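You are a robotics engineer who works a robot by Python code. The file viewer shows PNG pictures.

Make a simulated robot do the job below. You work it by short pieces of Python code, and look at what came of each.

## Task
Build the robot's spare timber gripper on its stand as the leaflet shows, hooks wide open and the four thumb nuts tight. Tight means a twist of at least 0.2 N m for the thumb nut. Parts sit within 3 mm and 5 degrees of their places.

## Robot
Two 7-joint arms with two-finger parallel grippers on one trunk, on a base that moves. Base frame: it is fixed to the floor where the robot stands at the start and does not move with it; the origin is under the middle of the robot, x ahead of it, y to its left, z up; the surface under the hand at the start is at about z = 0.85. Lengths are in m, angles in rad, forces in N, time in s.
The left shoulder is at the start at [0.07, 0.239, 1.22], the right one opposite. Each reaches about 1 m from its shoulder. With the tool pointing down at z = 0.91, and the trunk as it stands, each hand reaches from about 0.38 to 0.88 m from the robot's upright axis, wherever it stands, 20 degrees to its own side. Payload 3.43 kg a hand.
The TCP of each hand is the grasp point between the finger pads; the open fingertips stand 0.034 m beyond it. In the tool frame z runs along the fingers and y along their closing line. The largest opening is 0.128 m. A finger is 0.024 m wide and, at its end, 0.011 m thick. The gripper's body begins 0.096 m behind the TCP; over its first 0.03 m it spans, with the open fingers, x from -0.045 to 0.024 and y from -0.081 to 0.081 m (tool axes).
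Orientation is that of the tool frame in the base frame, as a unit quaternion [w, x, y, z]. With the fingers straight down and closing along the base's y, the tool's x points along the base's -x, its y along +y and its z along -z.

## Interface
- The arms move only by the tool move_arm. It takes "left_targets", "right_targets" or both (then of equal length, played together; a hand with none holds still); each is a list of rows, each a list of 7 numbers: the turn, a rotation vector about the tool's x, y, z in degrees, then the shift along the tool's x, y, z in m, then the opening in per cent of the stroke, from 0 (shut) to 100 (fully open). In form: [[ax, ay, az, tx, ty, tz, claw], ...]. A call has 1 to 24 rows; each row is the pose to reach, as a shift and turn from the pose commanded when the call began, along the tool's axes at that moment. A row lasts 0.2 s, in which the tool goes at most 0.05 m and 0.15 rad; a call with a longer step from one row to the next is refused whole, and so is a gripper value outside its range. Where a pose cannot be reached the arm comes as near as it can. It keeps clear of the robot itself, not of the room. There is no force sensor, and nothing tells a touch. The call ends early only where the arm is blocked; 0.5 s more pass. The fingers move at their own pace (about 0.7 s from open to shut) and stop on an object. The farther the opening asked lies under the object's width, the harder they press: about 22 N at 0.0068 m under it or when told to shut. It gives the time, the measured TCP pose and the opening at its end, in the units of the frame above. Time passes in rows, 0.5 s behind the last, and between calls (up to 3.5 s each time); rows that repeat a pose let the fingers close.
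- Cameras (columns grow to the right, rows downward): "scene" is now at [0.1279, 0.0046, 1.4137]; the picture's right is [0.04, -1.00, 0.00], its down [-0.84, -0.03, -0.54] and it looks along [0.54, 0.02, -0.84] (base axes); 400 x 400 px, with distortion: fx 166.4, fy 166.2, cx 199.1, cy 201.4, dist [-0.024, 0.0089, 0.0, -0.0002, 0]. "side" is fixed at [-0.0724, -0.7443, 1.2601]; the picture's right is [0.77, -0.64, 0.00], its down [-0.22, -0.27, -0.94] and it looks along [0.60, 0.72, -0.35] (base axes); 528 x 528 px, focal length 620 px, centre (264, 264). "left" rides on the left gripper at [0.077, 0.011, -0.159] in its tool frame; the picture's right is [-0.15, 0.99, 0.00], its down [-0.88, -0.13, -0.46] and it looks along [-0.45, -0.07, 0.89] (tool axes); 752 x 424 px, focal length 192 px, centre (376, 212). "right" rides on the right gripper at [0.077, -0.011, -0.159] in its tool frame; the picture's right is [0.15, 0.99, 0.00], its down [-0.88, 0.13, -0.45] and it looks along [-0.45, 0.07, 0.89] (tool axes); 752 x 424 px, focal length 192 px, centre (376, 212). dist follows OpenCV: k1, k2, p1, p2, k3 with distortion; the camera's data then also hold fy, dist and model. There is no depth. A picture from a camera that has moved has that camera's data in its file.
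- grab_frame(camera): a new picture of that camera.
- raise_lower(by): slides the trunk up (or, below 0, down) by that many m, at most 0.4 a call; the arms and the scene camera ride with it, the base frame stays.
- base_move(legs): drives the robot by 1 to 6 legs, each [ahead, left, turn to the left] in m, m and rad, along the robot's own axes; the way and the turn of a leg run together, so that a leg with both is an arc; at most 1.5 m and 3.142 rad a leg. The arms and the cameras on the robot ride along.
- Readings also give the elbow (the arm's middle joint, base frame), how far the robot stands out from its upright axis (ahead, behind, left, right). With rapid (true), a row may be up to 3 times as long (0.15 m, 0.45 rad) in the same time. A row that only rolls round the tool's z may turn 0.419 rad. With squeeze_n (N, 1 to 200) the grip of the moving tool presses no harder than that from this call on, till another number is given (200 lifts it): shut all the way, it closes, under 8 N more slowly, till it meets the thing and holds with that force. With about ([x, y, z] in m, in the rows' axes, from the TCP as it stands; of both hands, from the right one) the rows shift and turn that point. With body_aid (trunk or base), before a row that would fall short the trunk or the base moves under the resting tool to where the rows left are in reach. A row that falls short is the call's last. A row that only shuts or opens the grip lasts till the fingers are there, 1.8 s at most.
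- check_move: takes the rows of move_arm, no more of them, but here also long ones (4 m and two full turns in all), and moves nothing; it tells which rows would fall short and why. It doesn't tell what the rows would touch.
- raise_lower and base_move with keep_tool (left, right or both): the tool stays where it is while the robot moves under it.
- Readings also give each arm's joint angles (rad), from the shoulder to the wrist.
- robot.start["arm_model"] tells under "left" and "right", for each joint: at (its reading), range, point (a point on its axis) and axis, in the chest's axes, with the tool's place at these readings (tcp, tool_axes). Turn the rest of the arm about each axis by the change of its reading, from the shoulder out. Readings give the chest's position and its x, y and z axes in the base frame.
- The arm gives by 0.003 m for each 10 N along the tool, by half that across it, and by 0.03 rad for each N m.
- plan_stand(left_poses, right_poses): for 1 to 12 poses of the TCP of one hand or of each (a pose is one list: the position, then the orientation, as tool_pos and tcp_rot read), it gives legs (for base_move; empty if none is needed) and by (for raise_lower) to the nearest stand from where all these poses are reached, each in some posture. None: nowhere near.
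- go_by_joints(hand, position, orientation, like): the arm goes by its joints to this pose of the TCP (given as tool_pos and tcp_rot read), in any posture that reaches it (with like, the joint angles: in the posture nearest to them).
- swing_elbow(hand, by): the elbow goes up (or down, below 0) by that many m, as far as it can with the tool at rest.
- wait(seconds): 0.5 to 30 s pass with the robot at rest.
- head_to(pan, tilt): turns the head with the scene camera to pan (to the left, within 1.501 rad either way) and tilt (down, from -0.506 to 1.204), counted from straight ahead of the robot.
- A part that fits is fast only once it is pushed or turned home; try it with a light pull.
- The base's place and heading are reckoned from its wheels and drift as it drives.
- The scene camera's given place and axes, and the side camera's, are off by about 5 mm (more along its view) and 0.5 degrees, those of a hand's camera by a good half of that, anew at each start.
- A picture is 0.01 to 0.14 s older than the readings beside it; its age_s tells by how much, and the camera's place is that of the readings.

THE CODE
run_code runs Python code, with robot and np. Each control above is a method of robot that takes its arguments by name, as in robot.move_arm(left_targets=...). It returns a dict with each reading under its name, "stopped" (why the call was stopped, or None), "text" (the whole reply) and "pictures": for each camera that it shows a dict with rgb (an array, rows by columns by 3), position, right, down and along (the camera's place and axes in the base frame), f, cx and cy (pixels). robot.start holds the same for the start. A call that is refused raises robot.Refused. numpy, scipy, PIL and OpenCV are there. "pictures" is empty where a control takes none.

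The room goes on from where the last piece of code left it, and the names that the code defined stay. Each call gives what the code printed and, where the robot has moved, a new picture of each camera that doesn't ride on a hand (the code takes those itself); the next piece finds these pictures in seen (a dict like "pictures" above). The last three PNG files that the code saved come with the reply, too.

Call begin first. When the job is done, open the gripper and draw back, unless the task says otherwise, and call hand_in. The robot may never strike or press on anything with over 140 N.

Request:
begin()

```text
The code runs in /workdir/runs/start0.
time: 0.0
left_tool_pos: [0.5344, 0.4294, 1.2053]
left_tcp_rot: [0.0, 0.001, 1.0, -0.001]
left_grip_width: 0.1277
left_joint angles: [-0.454, 2.244, 0.56, 1.754, 2.157, -1.466, 0.49]
left_elbow: [0.2168, 0.5644, 1.4594]
right_tool_pos: [0.6817, -0.0677, 1.1462]
right_tcp_rot: [0.0, 0.0, 1.0, 0.0]
right_grip_width: 0.1277
right_joint angles: [1.716, 0.286, -1.349, 1.302, -1.506, 1.857, -2.101]
right_elbow: [0.4858, -0.3318, 1.2855]
trunk travel left (down, up): [-0.7, 0.24]
robot x, y, heading: [0.0026, -0.0012, 0.003]
stands out: [0.735, 0.299, 0.652, 0.409]
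chest position: [0.0051, 0.0021, 1.2194]
chest axes: [[1.0, 0.0, -0.0041], [0.0, 1.0, -0.0013], [0.0041, 0.0013, 1.0]]
head pan, tilt: [0.038, 0.993]
at 0 s; pictures: scene, side
```

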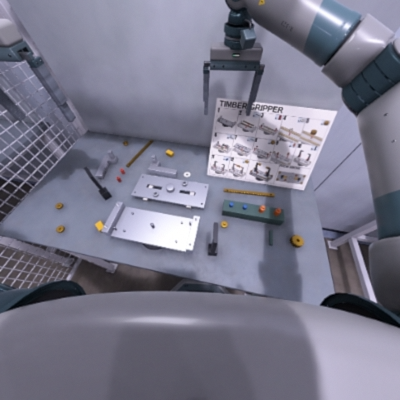

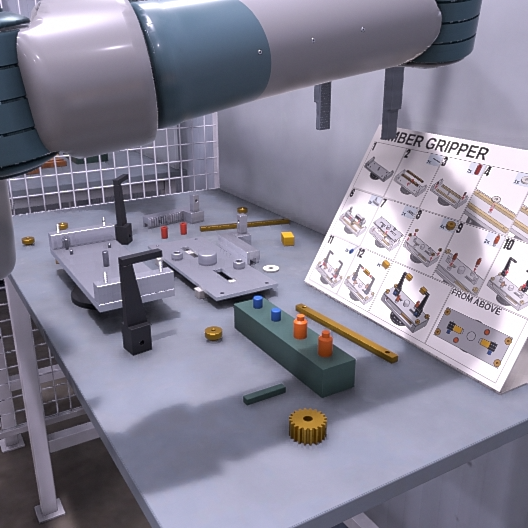

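```python
from PIL import Image
import cv2
print(robot.start.keys())
print(robot.start['arm_model'])
r=robot.grab_frame(camera='right')
print(r.keys()); print(r['text'])
Image.fromarray(r['pictures']['right']['rgb']).save('r.png')
print({k:v for k,v in r['pictures']['right'].items() if k!='rgb'})
r=robot.grab_frame(camera='left')
Image.fromarray(r['pictures']['left']['rgb']).save('l.png')
print({k:v for k,v in robot.start['pictures']['scene'].items() if k!='rgb'})
```

```text
dict_keys(['stopped', 'text', 'time', 'left_tool_pos', 'left_tcp_rot', 'left_grip_width', 'left_joint angles', 'left_elbow', 'right_tool_pos', 'right_tcp_rot', 'right_grip_width', 'right_joint angles', 'right_elbow', 'trunk travel left (down, up)', 'robot x, y, heading', 'stands out', 'chest position', 'chest axes', 'head pan, tilt', 'pictures', 'arm_model'])
{'left': {'at': [-0.45431, 2.24519, 0.55955, 1.75458, 2.1567, -1.46573, 0.49131], 'range': [[-1.15192, 2.96706], [-0.40143, 2.56563], [-2.56563, 2.56563], [0.03491, 2.51327], [-2.86234, 2.86234], [-2.00713, 2.00713], [-3.00197, 3.00197]], 'point': [[0.0649, 0.1617, 0.0008], [0.0649, 0.2378, 0.0009], [0.0999, 0.3381, 0.0733], [0.2121, 0.5613, 0.2424], [0.321, 0.5339, 0.2498], [0.522, 0.4267, 0.2272], [0.5224, 0.4268, 0.1722]], 'axis': [[0.0, -1.0, -0.0013], [0.9004, 0.0006, -0.4351], [-0.2717, -0.7803, -0.5633], [0.19, 0.5303, -0.8263], [-0.8779, 0.4686, 0.0989], [-0.4713, -0.882, -0.0051], [-0.0077, -0.0017, 1.0]], 'slides': [False, False, False, False, False, False, False], 'tcp': [0.5238, 0.4271, -0.0088], 'tool_axes': [[-1.0, -0.0004, -0.0077], [-0.0004, 1.0, 0.0017], [0.0077, 0.0017, -1.0]]}, 'right': {'at': [1.71514, 0.28693, -1.34914, 1.30184, -1.50587, 1.8572, -2.10207], 'range': [[-1.15192, 2.96706], [-0.40143, 2.56563], [-2.56563, 2.56563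], [0.03491, 2.51327], [-2.86234, 2.86234], [-2.00713, 2.00713], [-3.00197, 3.00197]], 'point': [[0.0649, -0.1649, 0.0004], [0.0649, -0.241, 0.0003], [0.1868, -0.2774, 0.0185], [0.4792, -0.3318, 0.0694], [0.559, -0.2598, 0.1026], [0.6698, -0.0706, 0.1685], [0.6702, -0.0705, 0.1135]], 'axis': [[0.0, -1.0, -0.0013], [0.148, 0.0013, -0.989], [0.9486, -0.2831, 0.1416], [-0.2059, -0.2121, 0.9553], [0.4839, 0.8265, 0.2877], [-0.8621, 0.5067, -0.0055], [0.0075, 0.0018, -1.0]], 'slides': [False, False, False, False, False, False, False], 'tcp': [0.6716, -0.0702, -0.0675], 'tool_axes': [[-1.0, 0.0001, -0.0075], [0.0001, 1.0, 0.0018], [0.0075, 0.0018, -1.0]]}}
dict_keys(['stopped', 'text', 'taken', 'pictures'])
taken
{'position': array([ 0.6052, -0.0783,  1.3051]), 'right': array([-1.452e-01,  9.894e-01, -4.000e-04]), 'down': array([0.8812, 0.1295, 0.4547]), 'along': array([ 0.4499,  0.0657, -0.8907]), 'f': 192.1, 'cx': 376.0, 'cy': 212.0, 'age_s': 0.049}
{'position': array([0.1279, 0.0046, 1.4137]), 'right': array([ 0.0389, -0.9992,  0.0011]), 'down': array([-0.8393, -0.0333, -0.5426]), 'along': array([ 0.5422,  0.0201, -0.84  ]), 'f': 166.4, 'cx': 199.1, 'cy': 201.4, 'fy': 166.2, 'dist': array([-0.024 ,  0.0089,  0.    , -0.0002,  0.    ]), 'model': 'radial', 'age_s': 0.031}
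at 0 s; pictures: r.png, l.png
```

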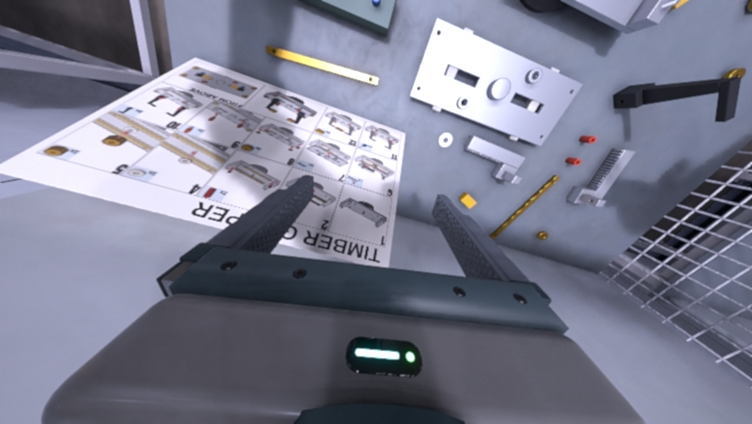

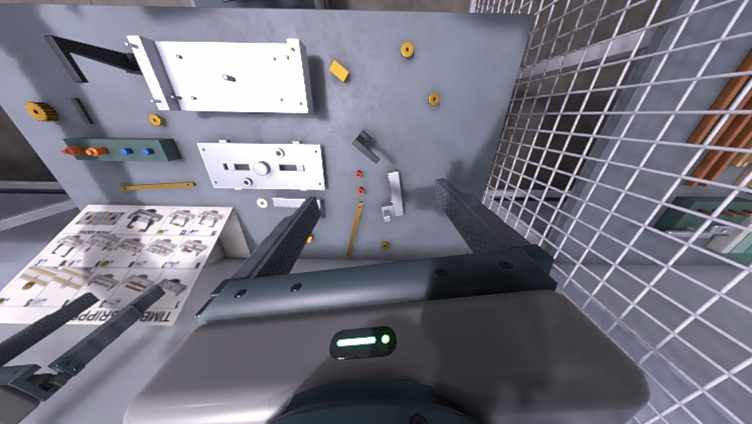

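```python
import time
from scipy.spatial.transform import Rotation as Ro, Slerp
np.set_printoptions(precision=4, suppress=True, linewidth=150)
S=dict(robot.start)
def upd(r):
    global S
    for k,v in r.items():
        if k not in('pictures',): S[k]=v
    if r.get('stopped'): print('STOPPED:',r['stopped'])
    return r
def q2R(q): return Ro.from_quat([q[1],q[2],q[3],q[0]]).as_matrix()
def R2q(R):
    q=Ro.from_matrix(R).as_quat(); return [float(q[3]),float(q[0]),float(q[1]),float(q[2])]
def pose(h): return np.array(S[h+'_tool_pos']), q2R(S[h+'_tcp_rot'])
def ray(c,uv):
    u,v=uv
    if 'dist' in c:
        K=np.array([[c['f'],0,c['cx']],[0,c['fy'],c['cy']],[0,0,1.]])
        x,y=cv2.undistortPoints(np.array([[[u,v]]],float),K,np.array(c['dist'])).ravel()
    else: x,y=(u-c['cx'])/c['f'],(v-c['cy'])/c['f']
    d=c['along']+x*c['right']+y*c['down']
    return np.array(c['position']),d/np.linalg.norm(d)
def onz(c,uv,z):
    o,d=ray(c,uv); return o+d*(z-o[2])/d[2]
def tri(*obs):
    A=np.zeros((3,3));b=np.zeros(3);L=[]
    for c,uv in obs:
        o,d=ray(c,uv);M=np.eye(3)-np.outer(d,d);A+=M;b+=M@o;L.append((o,M))
    p=np.linalg.solve(A,b)
    return p,np.array([np.linalg.norm(M@(p-o)) for o,M in L])
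def proj(c,P):
    P=np.asarray(P,float)-c['position']
    x=P@c['right']/(P@c['along']);y=P@c['down']/(P@c['along'])
    if 'dist' in c:
        k1,k2,p1,p2,k3=c['dist'];r2=x*x+y*y;g=1+k1*r2+k2*r2**2+k3*r2**3
        x,y=x*g+2*p1*x*y+p2*(r2+2*x*x),y*g+p1*(r2+2*y*y)+2*p2*x*y
    return np.stack([c['cx']+c['f']*x,c['cy']+c.get('fy',c['f'])*y],-1)
def grab(cam):
    return robot.grab_frame(camera=cam)['pictures'][cam]
def save(a,n): Image.fromarray(np.clip(a,0,255).astype(np.uint8)).save(n)
def crop(c,x0,y0,x1,y1,s,n):
    a=c['rgb'][y0:y1,x0:x1]; save(cv2.resize(a,None,fx=s,fy=s,interpolation=cv2.INTER_CUBIC),n)
sc0=robot.start['pictures']['scene'];sd0=robot.start['pictures']['side']
r0=grab('right');l0=grab('left')
print('BL',tri((sc0,(207,175)),(sd0,(305,281)),(r0,(405,131)),(l0,(234,207))))
print('BR',tri((sc0,(304,190)),(sd0,(500,391)),(r0,(196,57)),(l0,(87,205))))
print('TL',tri((sc0,(217,97)),(sd0,(381,124)),(r0,(388,267))))
print('TR',tri((sc0,(337,111)),(r0,(-3,164))))
print('washer',tri((sc0,(187,174)),(sd0,(271,268)),(r0,(446,140)),(l0,(263,203))))
crop(sd0,290,110,528,400,4,'a.png')
```

```text
BL (array([ 0.6333, -0.0112,  0.8511]), array([0.0007, 0.0009, 0.0044, 0.0039]))
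BR (array([ 0.5642, -0.4259,  0.8543]), array([0.0023, 0.0023, 0.004 , 0.0035]))
TL (array([ 0.7817, -0.0367,  1.1127]), array([0.0005, 0.0009, 0.0008]))
TR (array([ 0.7024, -0.4396,  1.1158]), array([0.0004, 0.0004]))
washer (array([0.6351, 0.0805, 0.8507]), array([0.0024, 0.0026, 0.0031, 0.0022]))
at 0 s; pictures: a.png
```

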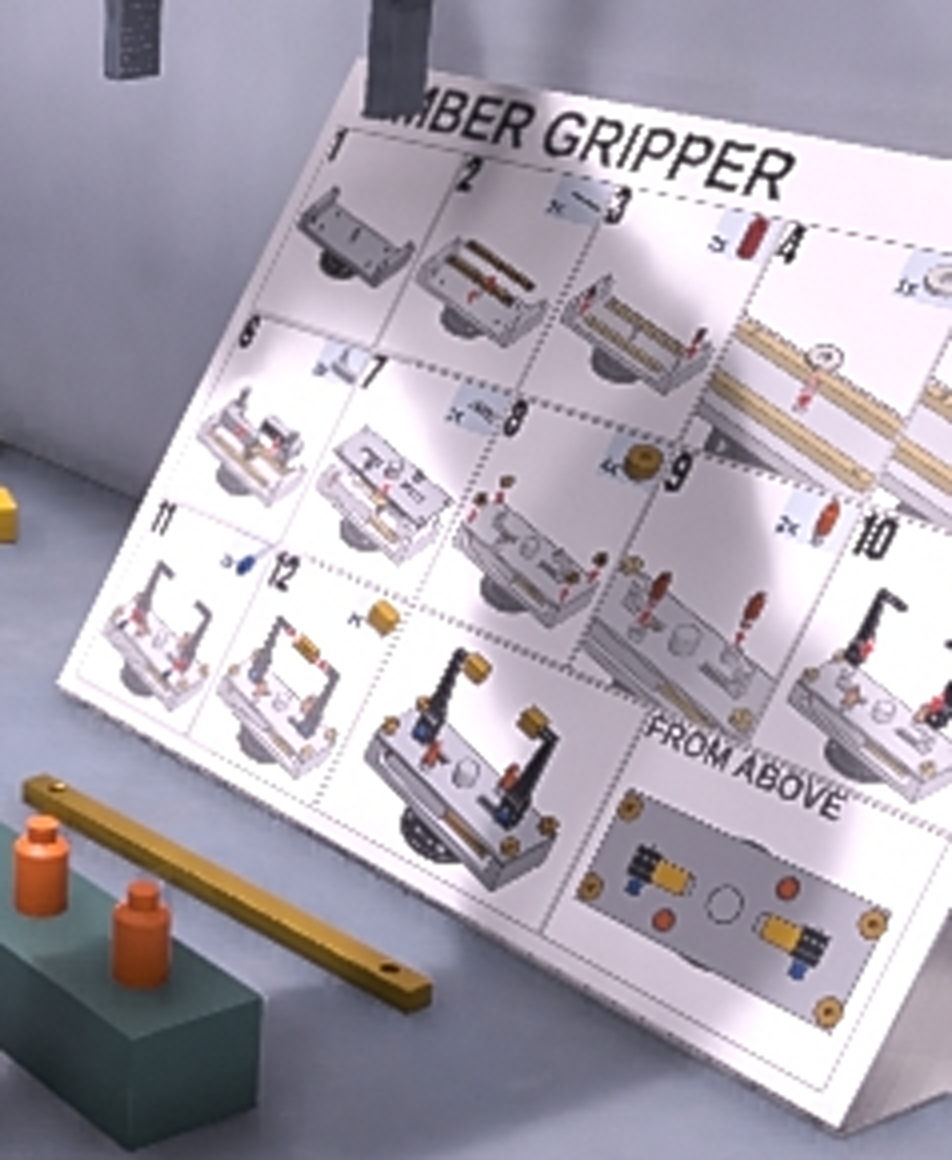

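```python
CMD={h:list(pose(h)) for h in('left','right')}
GR={'left':100.,'right':100.}
STROKE=0.128
def sync(h): CMD[h]=list(pose(h))
def rows_for(h,wps,grip=None,v=0.04,w=0.13,base=None):
    """wps: list of (p,R[,grip%]) absolute; returns list of absolute (p,R,g)"""
    p0,R0=CMD[h] if base is None else base
    g=GR[h] if grip is None else grip
    out=[]
    for wp in wps:
        p1=np.array(wp[0],float) if wp[0] is not None else p0
        R1=wp[1] if wp[1] is not None else R0
        if len(wp)>2 and wp[2] is not None: g=wp[2]
        rv=Ro.from_matrix(R0.T@R1).as_rotvec();a=np.linalg.norm(rv)
        ww=w
        n=max(1,int(np.ceil(max(np.linalg.norm(p1-p0)/v,a/ww)-1e-9)))
        for i in range(1,n+1):
            out.append((p0+(p1-p0)*i/n,R0@Ro.from_rotvec(rv*i/n).as_matrix(),g))
        p0,R0=p1,R1
    return out
def rel(h,ab):
    p0,R0=CMD[h]
    return [[float(x) for x in list(np.degrees(Ro.from_matrix(R0.T@R).as_rotvec()))+list(R0.T@(p-p0))+[g]] for p,R,g in ab]
def play(h,ab,quiet=False,**kw):
    r=None
    while ab:
        ch,ab=ab[:24],ab[24:]
        r=upd(robot.move_arm(**{h+'_targets':rel(h,ch)},**kw))
        CMD[h]=[ch[-1][0].copy(),ch[-1][1].copy()];GR[h]=ch[-1][2]
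        p,R=pose(h)
        e=p-CMD[h][0];ea=np.degrees(Ro.from_matrix(R@CMD[h][1].T).as_rotvec())
        if r.get('stopped') or 'short' in r['text']:
            print(r['text']);sync(h);raise RuntimeError('stopped')
    if not quiet: print(h,'at',p,'err mm',np.round(e*1000,1),'deg',np.round(ea,2),'w %.4f'%S[h+'_grip_width'])
    return r
def mv(h,p=None,R=None,g=None,v=0.04,w=0.13,quiet=False,**kw):
    return play(h,rows_for(h,[(p,R,g)],v=v,w=w),quiet=quiet,**kw)
def chk(h,wps):
    p0,R0=CMD[h]
    ab=[(np.array(w[0],float),w[1],GR[h]) for w in wps]
    r=robot.check_move(**{h+'_targets':rel(h,ab)})
    return r
def Rz(d): return Ro.from_euler('z',d,degrees=True).as_matrix()
def Ry(d): return Ro.from_euler('y',d,degrees=True).as_matrix()
def Rx(d): return Ro.from_euler('x',d,degrees=True).as_matrix()
RD=np.diag([-1.,1,-1])
def down(yaw=0,pitch=0,roll=0):
    # pitch>0: fingers point forward (away along -tool x)
    return Rz(yaw)@Ry(-pitch)@Rx(roll)@RD
# hand-eye as given
HE={}
for h,c in(('right',r0),('left',l0)):
    p,R=pose(h)
    HE[h]=(R.T@(c['position']-p),R.T@np.stack([c['right'],c['down'],c['along']],1))
print(HE)
BL=np.array([0.6333,-0.0112,0.851]);LU=np.array([-0.164,-0.9865,0]);LV=np.array([0.4932,-0.082,0.866]);LN=np.cross(LU,LV)
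Rt=down(-9.4,33)
camp=BL+0.21*LU+0.17*LV+0.25*LN
pt=camp-Rt@HE['right'][0]
print(pt,(pt+Rt[:,2]*0.034-BL)@LN)
r=chk('right',[(np.array([0.6,-0.15,1.14]),down(-5,15)),(pt,Rt)]);print(r)
```

```text
{'right': (array([ 0.0765, -0.0106, -0.1589]), array([[ 0.1452, -0.8812, -0.4499],
       [ 0.9894,  0.1295,  0.0657],
       [ 0.0004, -0.4547,  0.8907]])), 'left': (array([ 0.0774,  0.0112, -0.1585]), array([[-0.144 , -0.8824, -0.448 ],
       [ 0.9896, -0.1287, -0.0643],
       [-0.001 , -0.4526,  0.8916]]))}
[ 0.6195 -0.211   1.0316] 0.043401725919054536
{'stopped': None, 'text': 'every row is in reach', 'every row is in reach': '', 'pictures': {}}
at 0 s; pictures: scene, side
```

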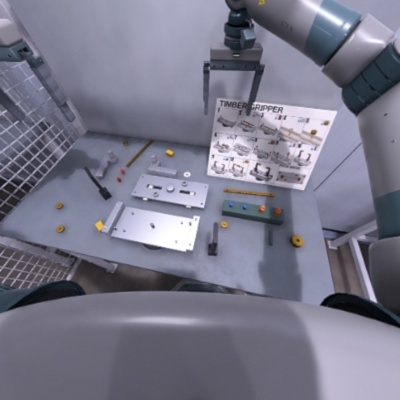

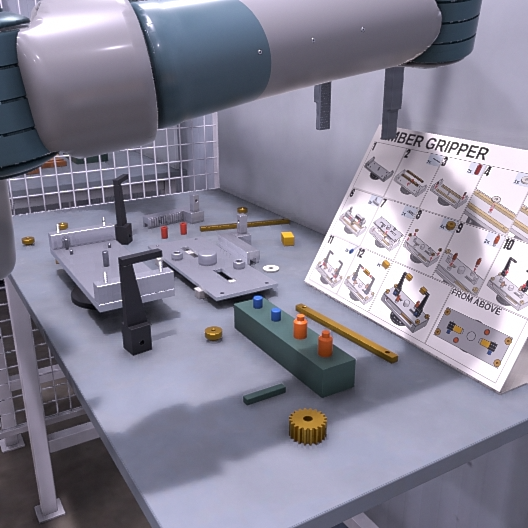

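```python
play('right',rows_for('right',[(np.array([0.6,-0.15,1.14]),down(-5,15)),(pt,Rt)]))
c=grab('right')
def rect(c,O,U,V,w,h,res):
    # O = top-left corner, U right, V down
    gx,gy=np.meshgrid(np.arange(int(w/res))*res,np.arange(int(h/res))*res)
    P=O+gx[...,None]*U+gy[...,None]*V
    uv=proj(c,P).astype(np.float32)
    beh=((P-c['position'])@c['along'])<0.005
    uv[beh]=-10
    return cv2.remap(c['rgb'],uv[...,0],uv[...,1],cv2.INTER_CUBIC)
save(c['rgb'][::-1,::-1],'a.png')
save(rect(c,BL+0.31*LV-0.01*LU,LU,-LV,0.44,0.32,0.0003),'b.png')
```

```text
right at [ 0.618  -0.2121  1.0315] err mm [-1.5 -1.1 -0.1] deg [-0.11  0.25  0.15] w 0.1277
at 3 s; pictures: scene, side, a.png, b.png
```

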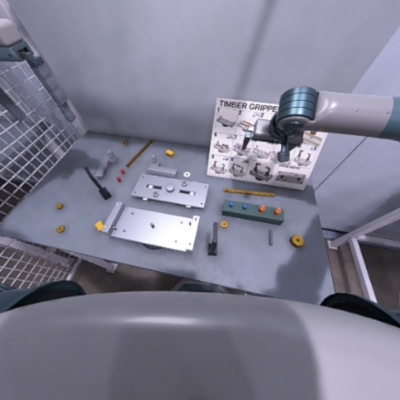

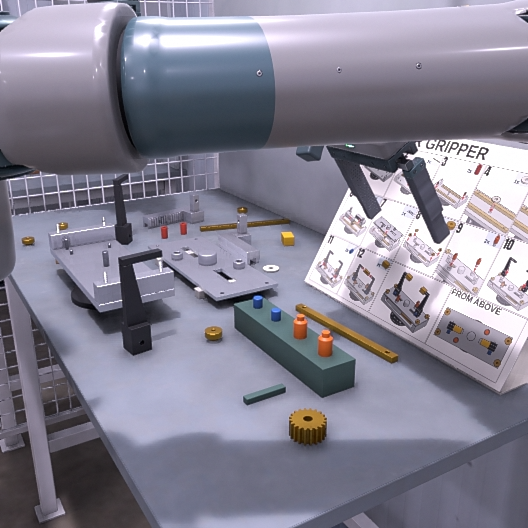

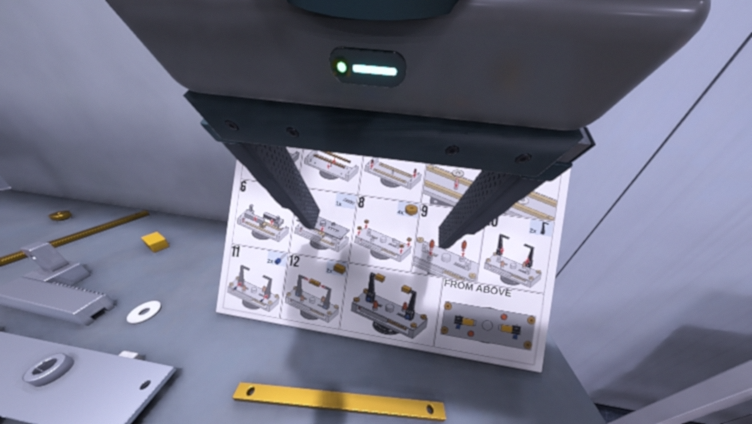

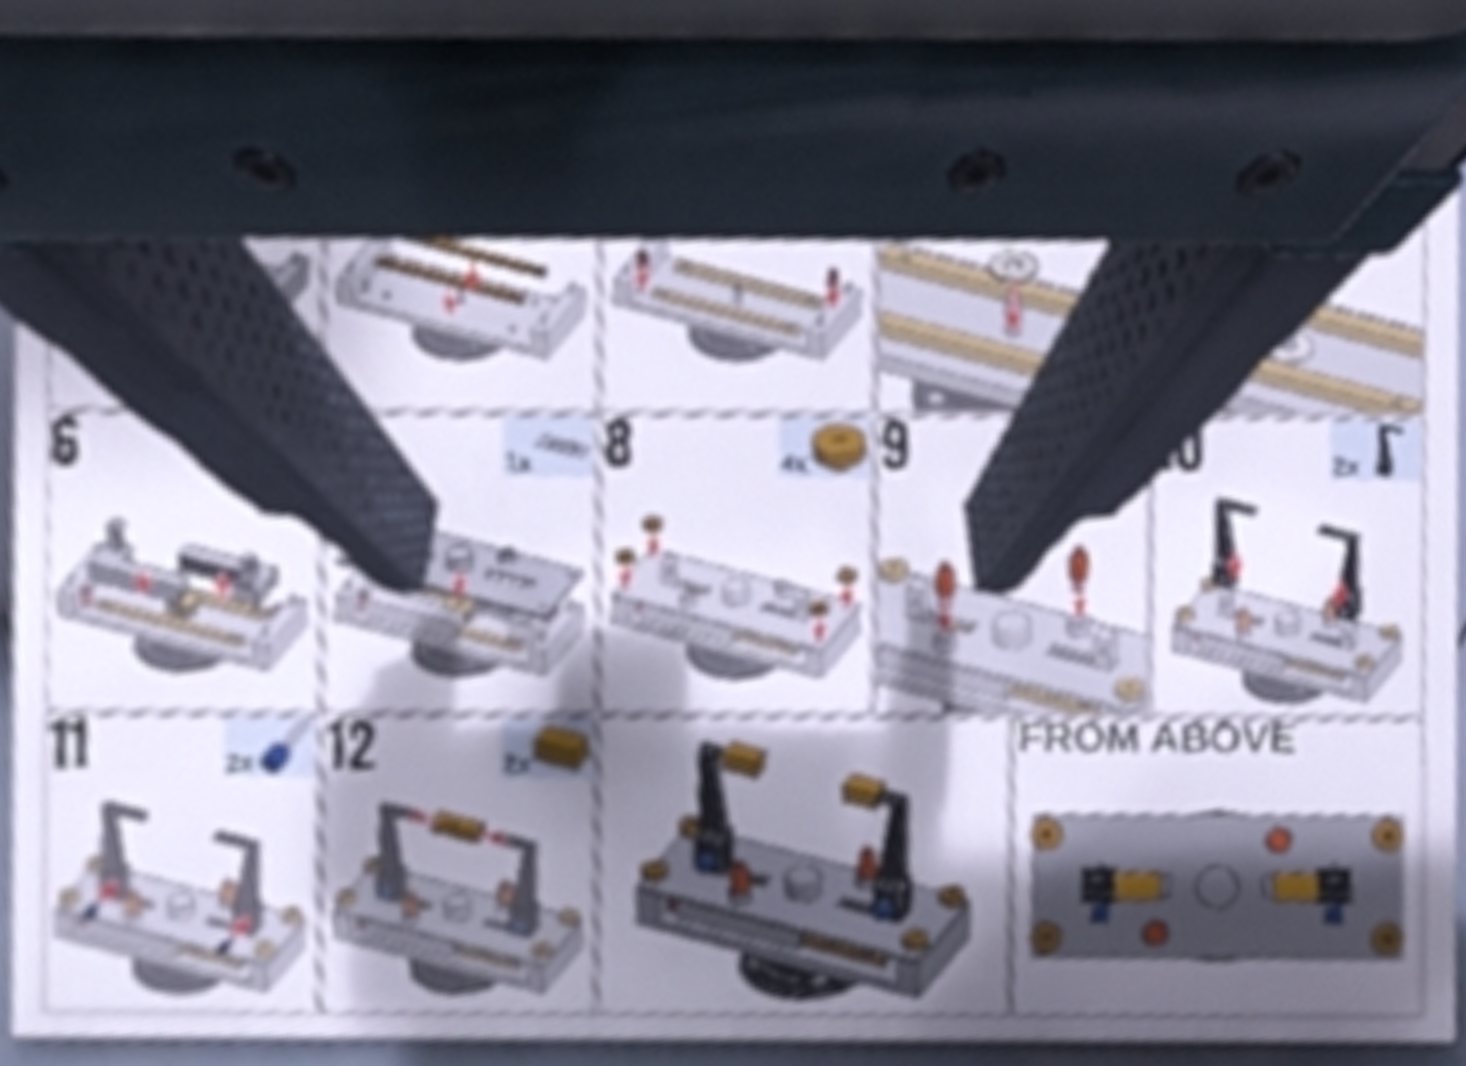

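```python
def gpts(w=0.0):
    P=[]
    for sx in(-1,1):
        for sy in(-1,1):
            P.append([0.012*sx,sy*(w/2+0.011),0.034]);P.append([0.014*sx,sy*(w/2+0.03),-0.09])
            P.append([0.024 if sx>0 else -0.045,0.081*sy,-0.096]);P.append([0.045*sx,0.085*sy,-0.17])
            P.append([0.1,0.03*sy,-0.159+0.025*sx])
    return np.array(P)
def leafpose(u,v,pitch,clear=0.02,ang=12):
    Rt=down(-9.4,pitch)
    tgt=BL+u*LU+v*LV
    d=Rt@np.array([np.sin(np.radians(ang)),0,np.cos(np.radians(ang))])
    for s in np.arange(0.05,0.3,0.002):
        p=tgt-s*d-Rt@HE['right'][0]
        G=p+gpts()@Rt.T
        if ((G-BL)@LN).min()>clear: break
    return p,Rt,s,G[:,2].min(),G[:,0].max()
for v in(0.23,0.14,0.05):
    for pitch in(70,85):
        p,Rt,s,zm,xm=leafpose(0.21,v,pitch);print(v,pitch,p,s,zm,xm, chk('right',[(p,Rt)])['text'])
print('wall',tri((sc0,(88,131)),(sd0,(220,188)),(r0,(598,272))))
```

```text
0.23 70 [ 0.7198 -0.2277  1.1737] 0.20000000000000012 1.1255647746893631 0.7571867369801742 every row is in reach
0.23 85 [ 0.7145 -0.2268  1.1628] 0.1720000000000001 1.074887179812738 0.7507433872977726 right hand would fall short: row 1 (row 1: joint 3, 5 at its end (1 is at the shoulder); short by 0.009 m and 0.07 rad; another posture of the arm reaches the last pose; with body_aid the robot looks for a place from which the rows are in reach)
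0.14 70 [ 0.6754 -0.2203  1.0958] 0.20000000000000012 1.0476247746893632 0.7127987369801744 every row is in reach
0.14 85 [ 0.6701 -0.2195  1.0849] 0.1720000000000001 0.9969471798127381 0.7063553872977726 right hand would fall short: row 1 (row 1: joint 3, 5 at its end (1 is at the shoulder); short by 0.014 m and 0.175 rad; another posture of the arm reaches the last pose; with body_aid the robot looks for a place from which the rows are in reach)
0.05 70 [ 0.631  -0.213   1.0178] 0.20000000000000012 0.9696847746893632 0.6684107369801743 every row is in reach
0.05 85 [ 0.6257 -0.2121  1.0069] 0.1720000000000001 0.9190071798127379 0.6619673872977726 right hand would fall short: row 1 (row 1: joint 3, 5 at its end (1 is at the shoulder); short by 0.009 m and 0.262 rad; another posture of the arm reaches the last pose; with body_aid the robot looks for a place from which the rows are in reach)
wall (array([0.9397, 0.6648, 0.8514]), array([0.0032, 0.0041, 0.0071]))
at 3 s; pictures: scene, side
```

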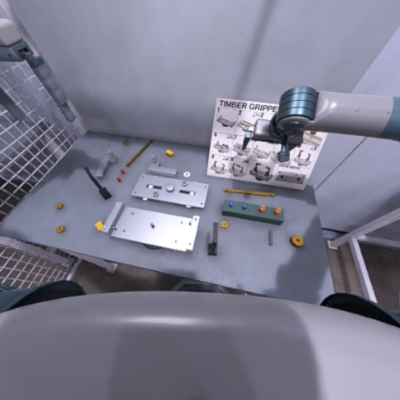

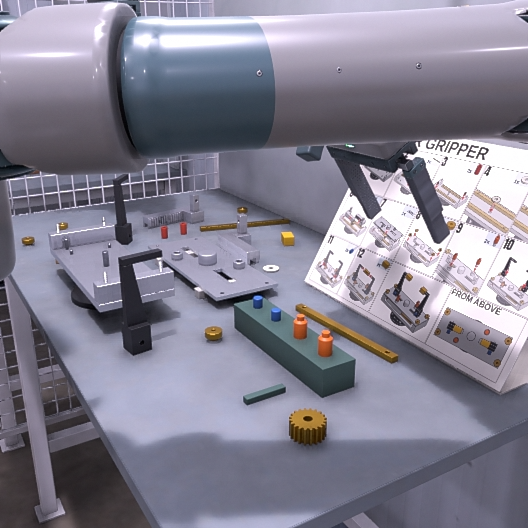

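```python
p,Rt,s,zm,xm=leafpose(0.21,0.14,70,0.05)
mv('right',CMD['right'][0]+0.03*LN,None,0)
mv('right',p,Rt,0)
LP={}
for v,us in((0.14,(0.21,0.08)),(0.23,(0.08,0.21,0.34)),(0.14,(0.34,)),(0.055,(0.34,0.21,0.08))):
    for u in us:
        p,Rt,s,zm,xm=leafpose(u,v,70,0.02,ang=9)
        t=chk('right',[(p,Rt)])['text']
        if 'short' in t: print(u,v,t);continue
        mv('right',p,Rt,quiet=True)
        LP[(u,v)]=grab('right')
for i,v in enumerate((0.23,0.14,0.055)):
    ims=[]
    for u,(a,b) in zip((0.08,0.21,0.34),((0,0.172),(0.172,0.255),(0.255,0.42))):
        if (u,v) in LP: ims.append(rect(LP[(u,v)],BL+(v+0.055)*LV+a*LU,LU,-LV,b-a,0.11,0.00022))
    save(np.hstack(ims),'row%d.png'%i)
```

```text
right at [ 0.591  -0.2078  1.0467] err mm [-2.9 -1.1  0.1] deg [-0.16  0.03  0.26] w 0.0000
right at [ 0.6486 -0.2179  1.1129] err mm [-1.7 -1.7  1.2] deg [0.11 0.35 0.07] w 0.0000
0.34 0.14 right hand would fall short: row 1 (row 1: joint 5 at its end (1 is at the shoulder); short by 0.031 m and 0.0 rad; another posture of the arm reaches the last pose; with body_aid the robot looks for a place from which the rows are in reach)
0.34 0.055 right hand would fall short: row 1 (row 1: joint 5 at its end (1 is at the shoulder); short by 0.116 m and 0.0 rad; another posture of the arm reaches the last pose; with body_aid the robot looks for a place from which the rows are in reach)
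0.21 0.055 right hand would fall short: row 1 (row 1: joint 5 at its end (1 is at the shoulder); short by 0.13 m and 0.0 rad; another posture of the arm reaches the last pose; with body_aid the robot looks for a place from which the rows are in reach)
at 14 s; pictures: scene, side, row0.png, row1.png, row2.png
```

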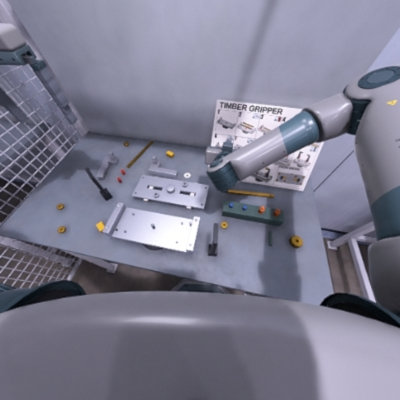

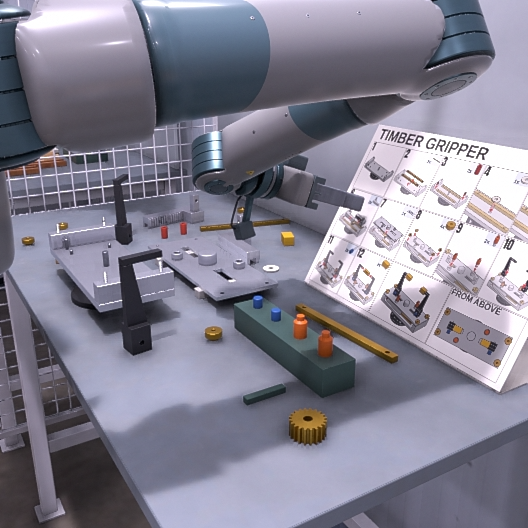

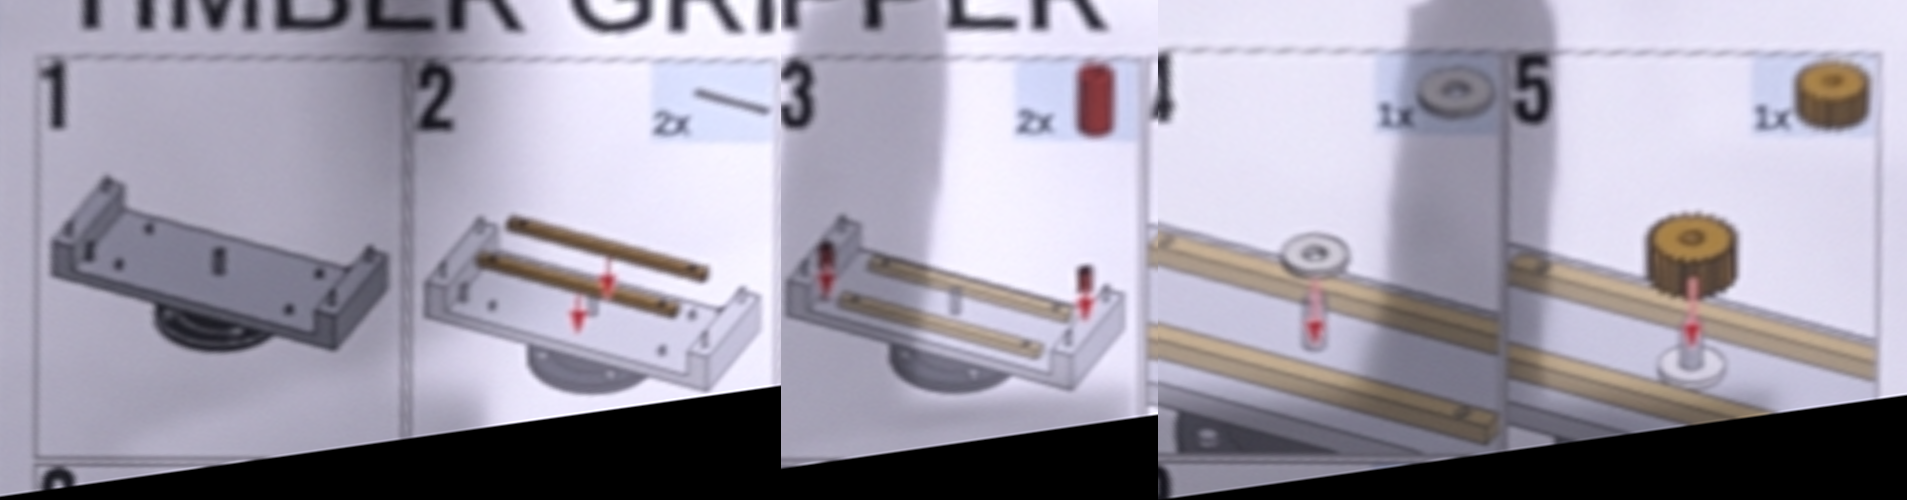

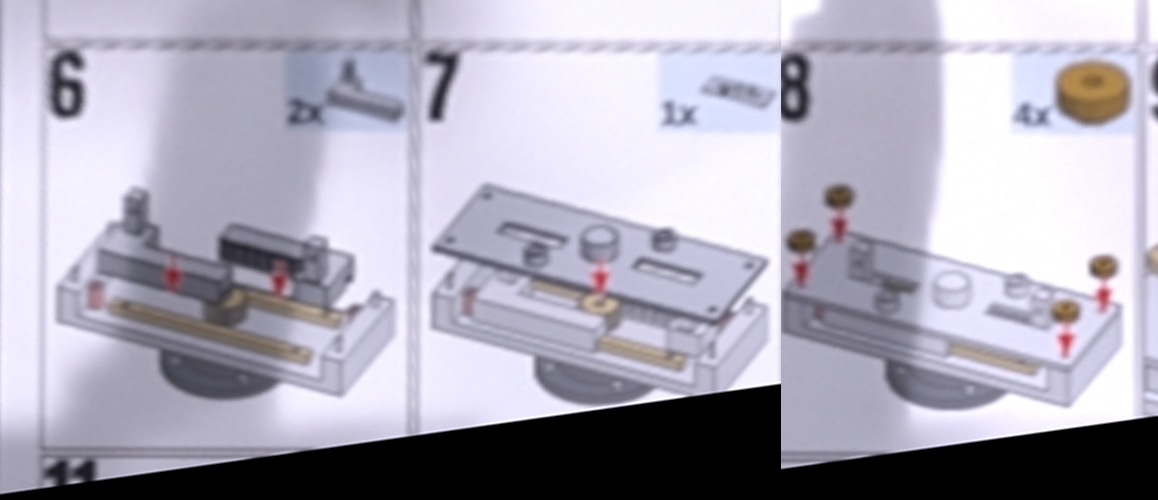

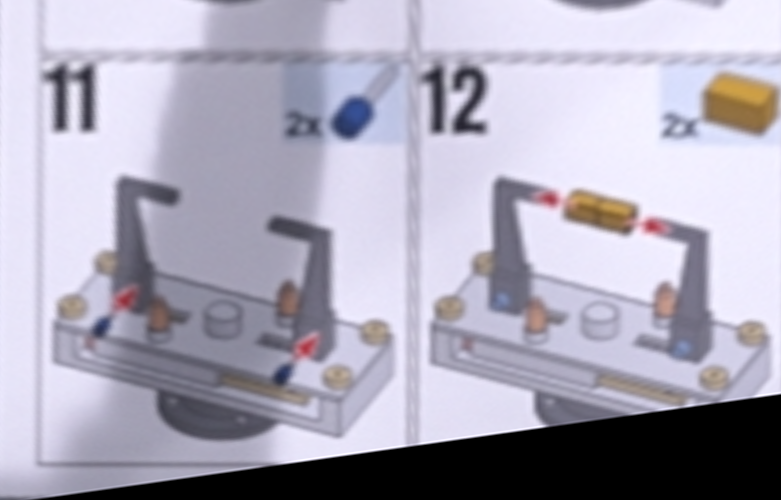

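```python
p,Rt,s,zm,xm=leafpose(0.10,0.10,55,0.04,ang=9)
mv('right',p,Rt)
LQ={}
for u,v in((0.235,0.055),(0.35,0.055),(0.34,0.14)):
    for pitch in(62,55,50,45):
        p,Rt,s,zm,xm=leafpose(u,v,pitch,0.02,ang=9)
        t=chk('right',[(p,Rt)])['text']
        if 'short' not in t: break
    print(u,v,pitch,t)
    if 'short' in t: continue
    mv('right',p,Rt,quiet=True)
    LQ[(u,v)]=grab('right')
save(rect(LQ[(0.34,0.14)],BL+(0.195)*LV+0.245*LU,LU,-LV,0.175,0.11,0.00018),'a.png')
save(rect(LQ[(0.235,0.055)],BL+(0.105)*LV+0.165*LU,LU,-LV,0.135,0.1,0.00015),'b.png')
save(rect(LQ[(0.35,0.055)],BL+(0.105)*LV+0.285*LU,LU,-LV,0.135,0.1,0.00015),'c.png')
```

```text
right at [ 0.6611 -0.1074  1.0821] err mm [-2.6 -0.5  0.7] deg [-0.06 -0.08 -0.19] w 0.0000
0.235 0.055 62 every row is in reach
0.35 0.055 55 every row is in reach
0.34 0.14 62 every row is in reach
at 21 s; pictures: scene, side, a.png, b.png, c.png
```

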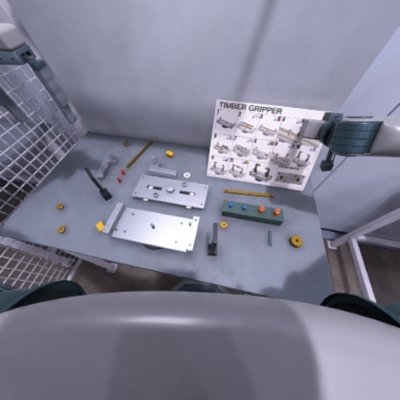

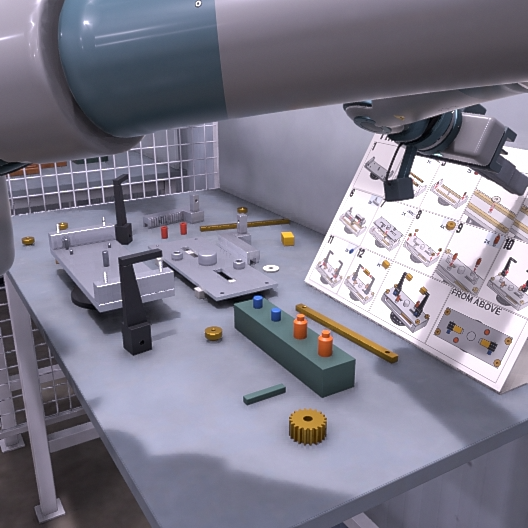

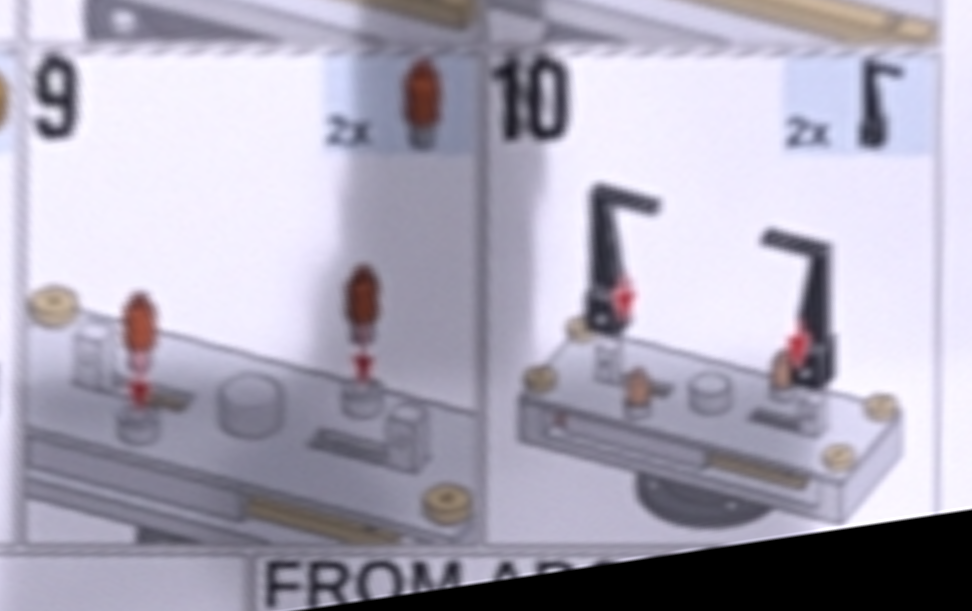

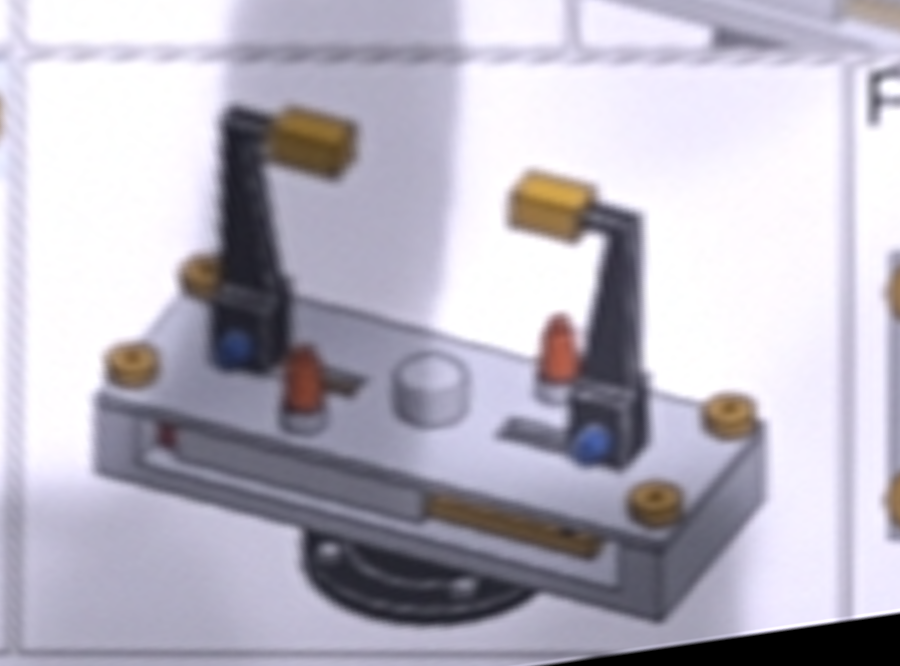

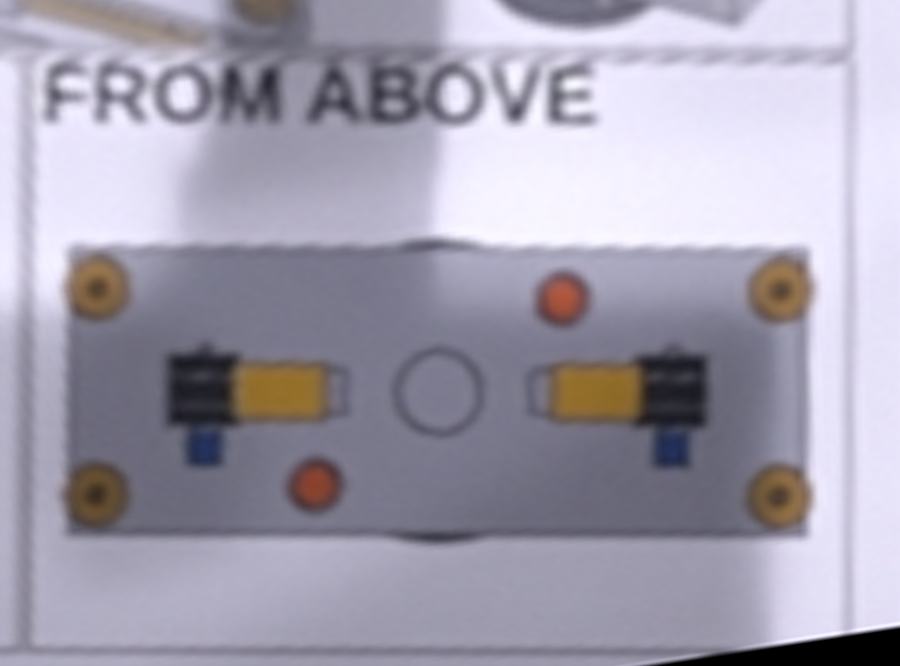

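```python
mv('right',CMD['right'][0]+0.06*LN,None)
mv('right',[0.55,-0.28,1.10],down(-9,20))
mv('right',[0.48,-0.25,1.03],down(-9,0),100)
V={}
V['a']=grab('right')
mv('right',[0.50,-0.05,1.03],down(-9,0))
V['b']=grab('right')
mv('right',[0.52,0.12,1.03],down(-9,0))
V['c']=grab('right')
for k in 'abc': save(cv2.resize(V[k]['rgb'][::-1,::-1],None,fx=2,fy=2,interpolation=cv2.INTER_CUBIC),k+'.png')
print(S['right_joint angles'],S['chest position'])
```

```text
right at [ 0.6017 -0.3413  1.1244] err mm [-0.6 -1.3  0.4] deg [-0.04  0.17  0.13] w 0.0000
right at [ 0.5471 -0.2825  1.1031] err mm [-2.9 -2.5  3.1] deg [ 0.04 -0.1   0.16] w 0.0000
right at [ 0.4766 -0.2518  1.0313] err mm [-3.4 -1.8  1.3] deg [ 0.11 -0.12 -0.06] w 0.1280
right at [ 0.4994 -0.0496  1.0291] err mm [-0.6  0.4 -0.9] deg [-0.11  0.01 -0.06] w 0.1280
right at [0.5182 0.1192 1.0298] err mm [-1.8 -0.8 -0.2] deg [-0.22  0.13 -0.06] w 0.1280
[1.899, -0.002, -1.847, 1.646, -1.251, 1.288, -1.429] [0.004, 0.0025, 1.224]
at 29 s; pictures: scene, side, a.png, b.png, c.png
```

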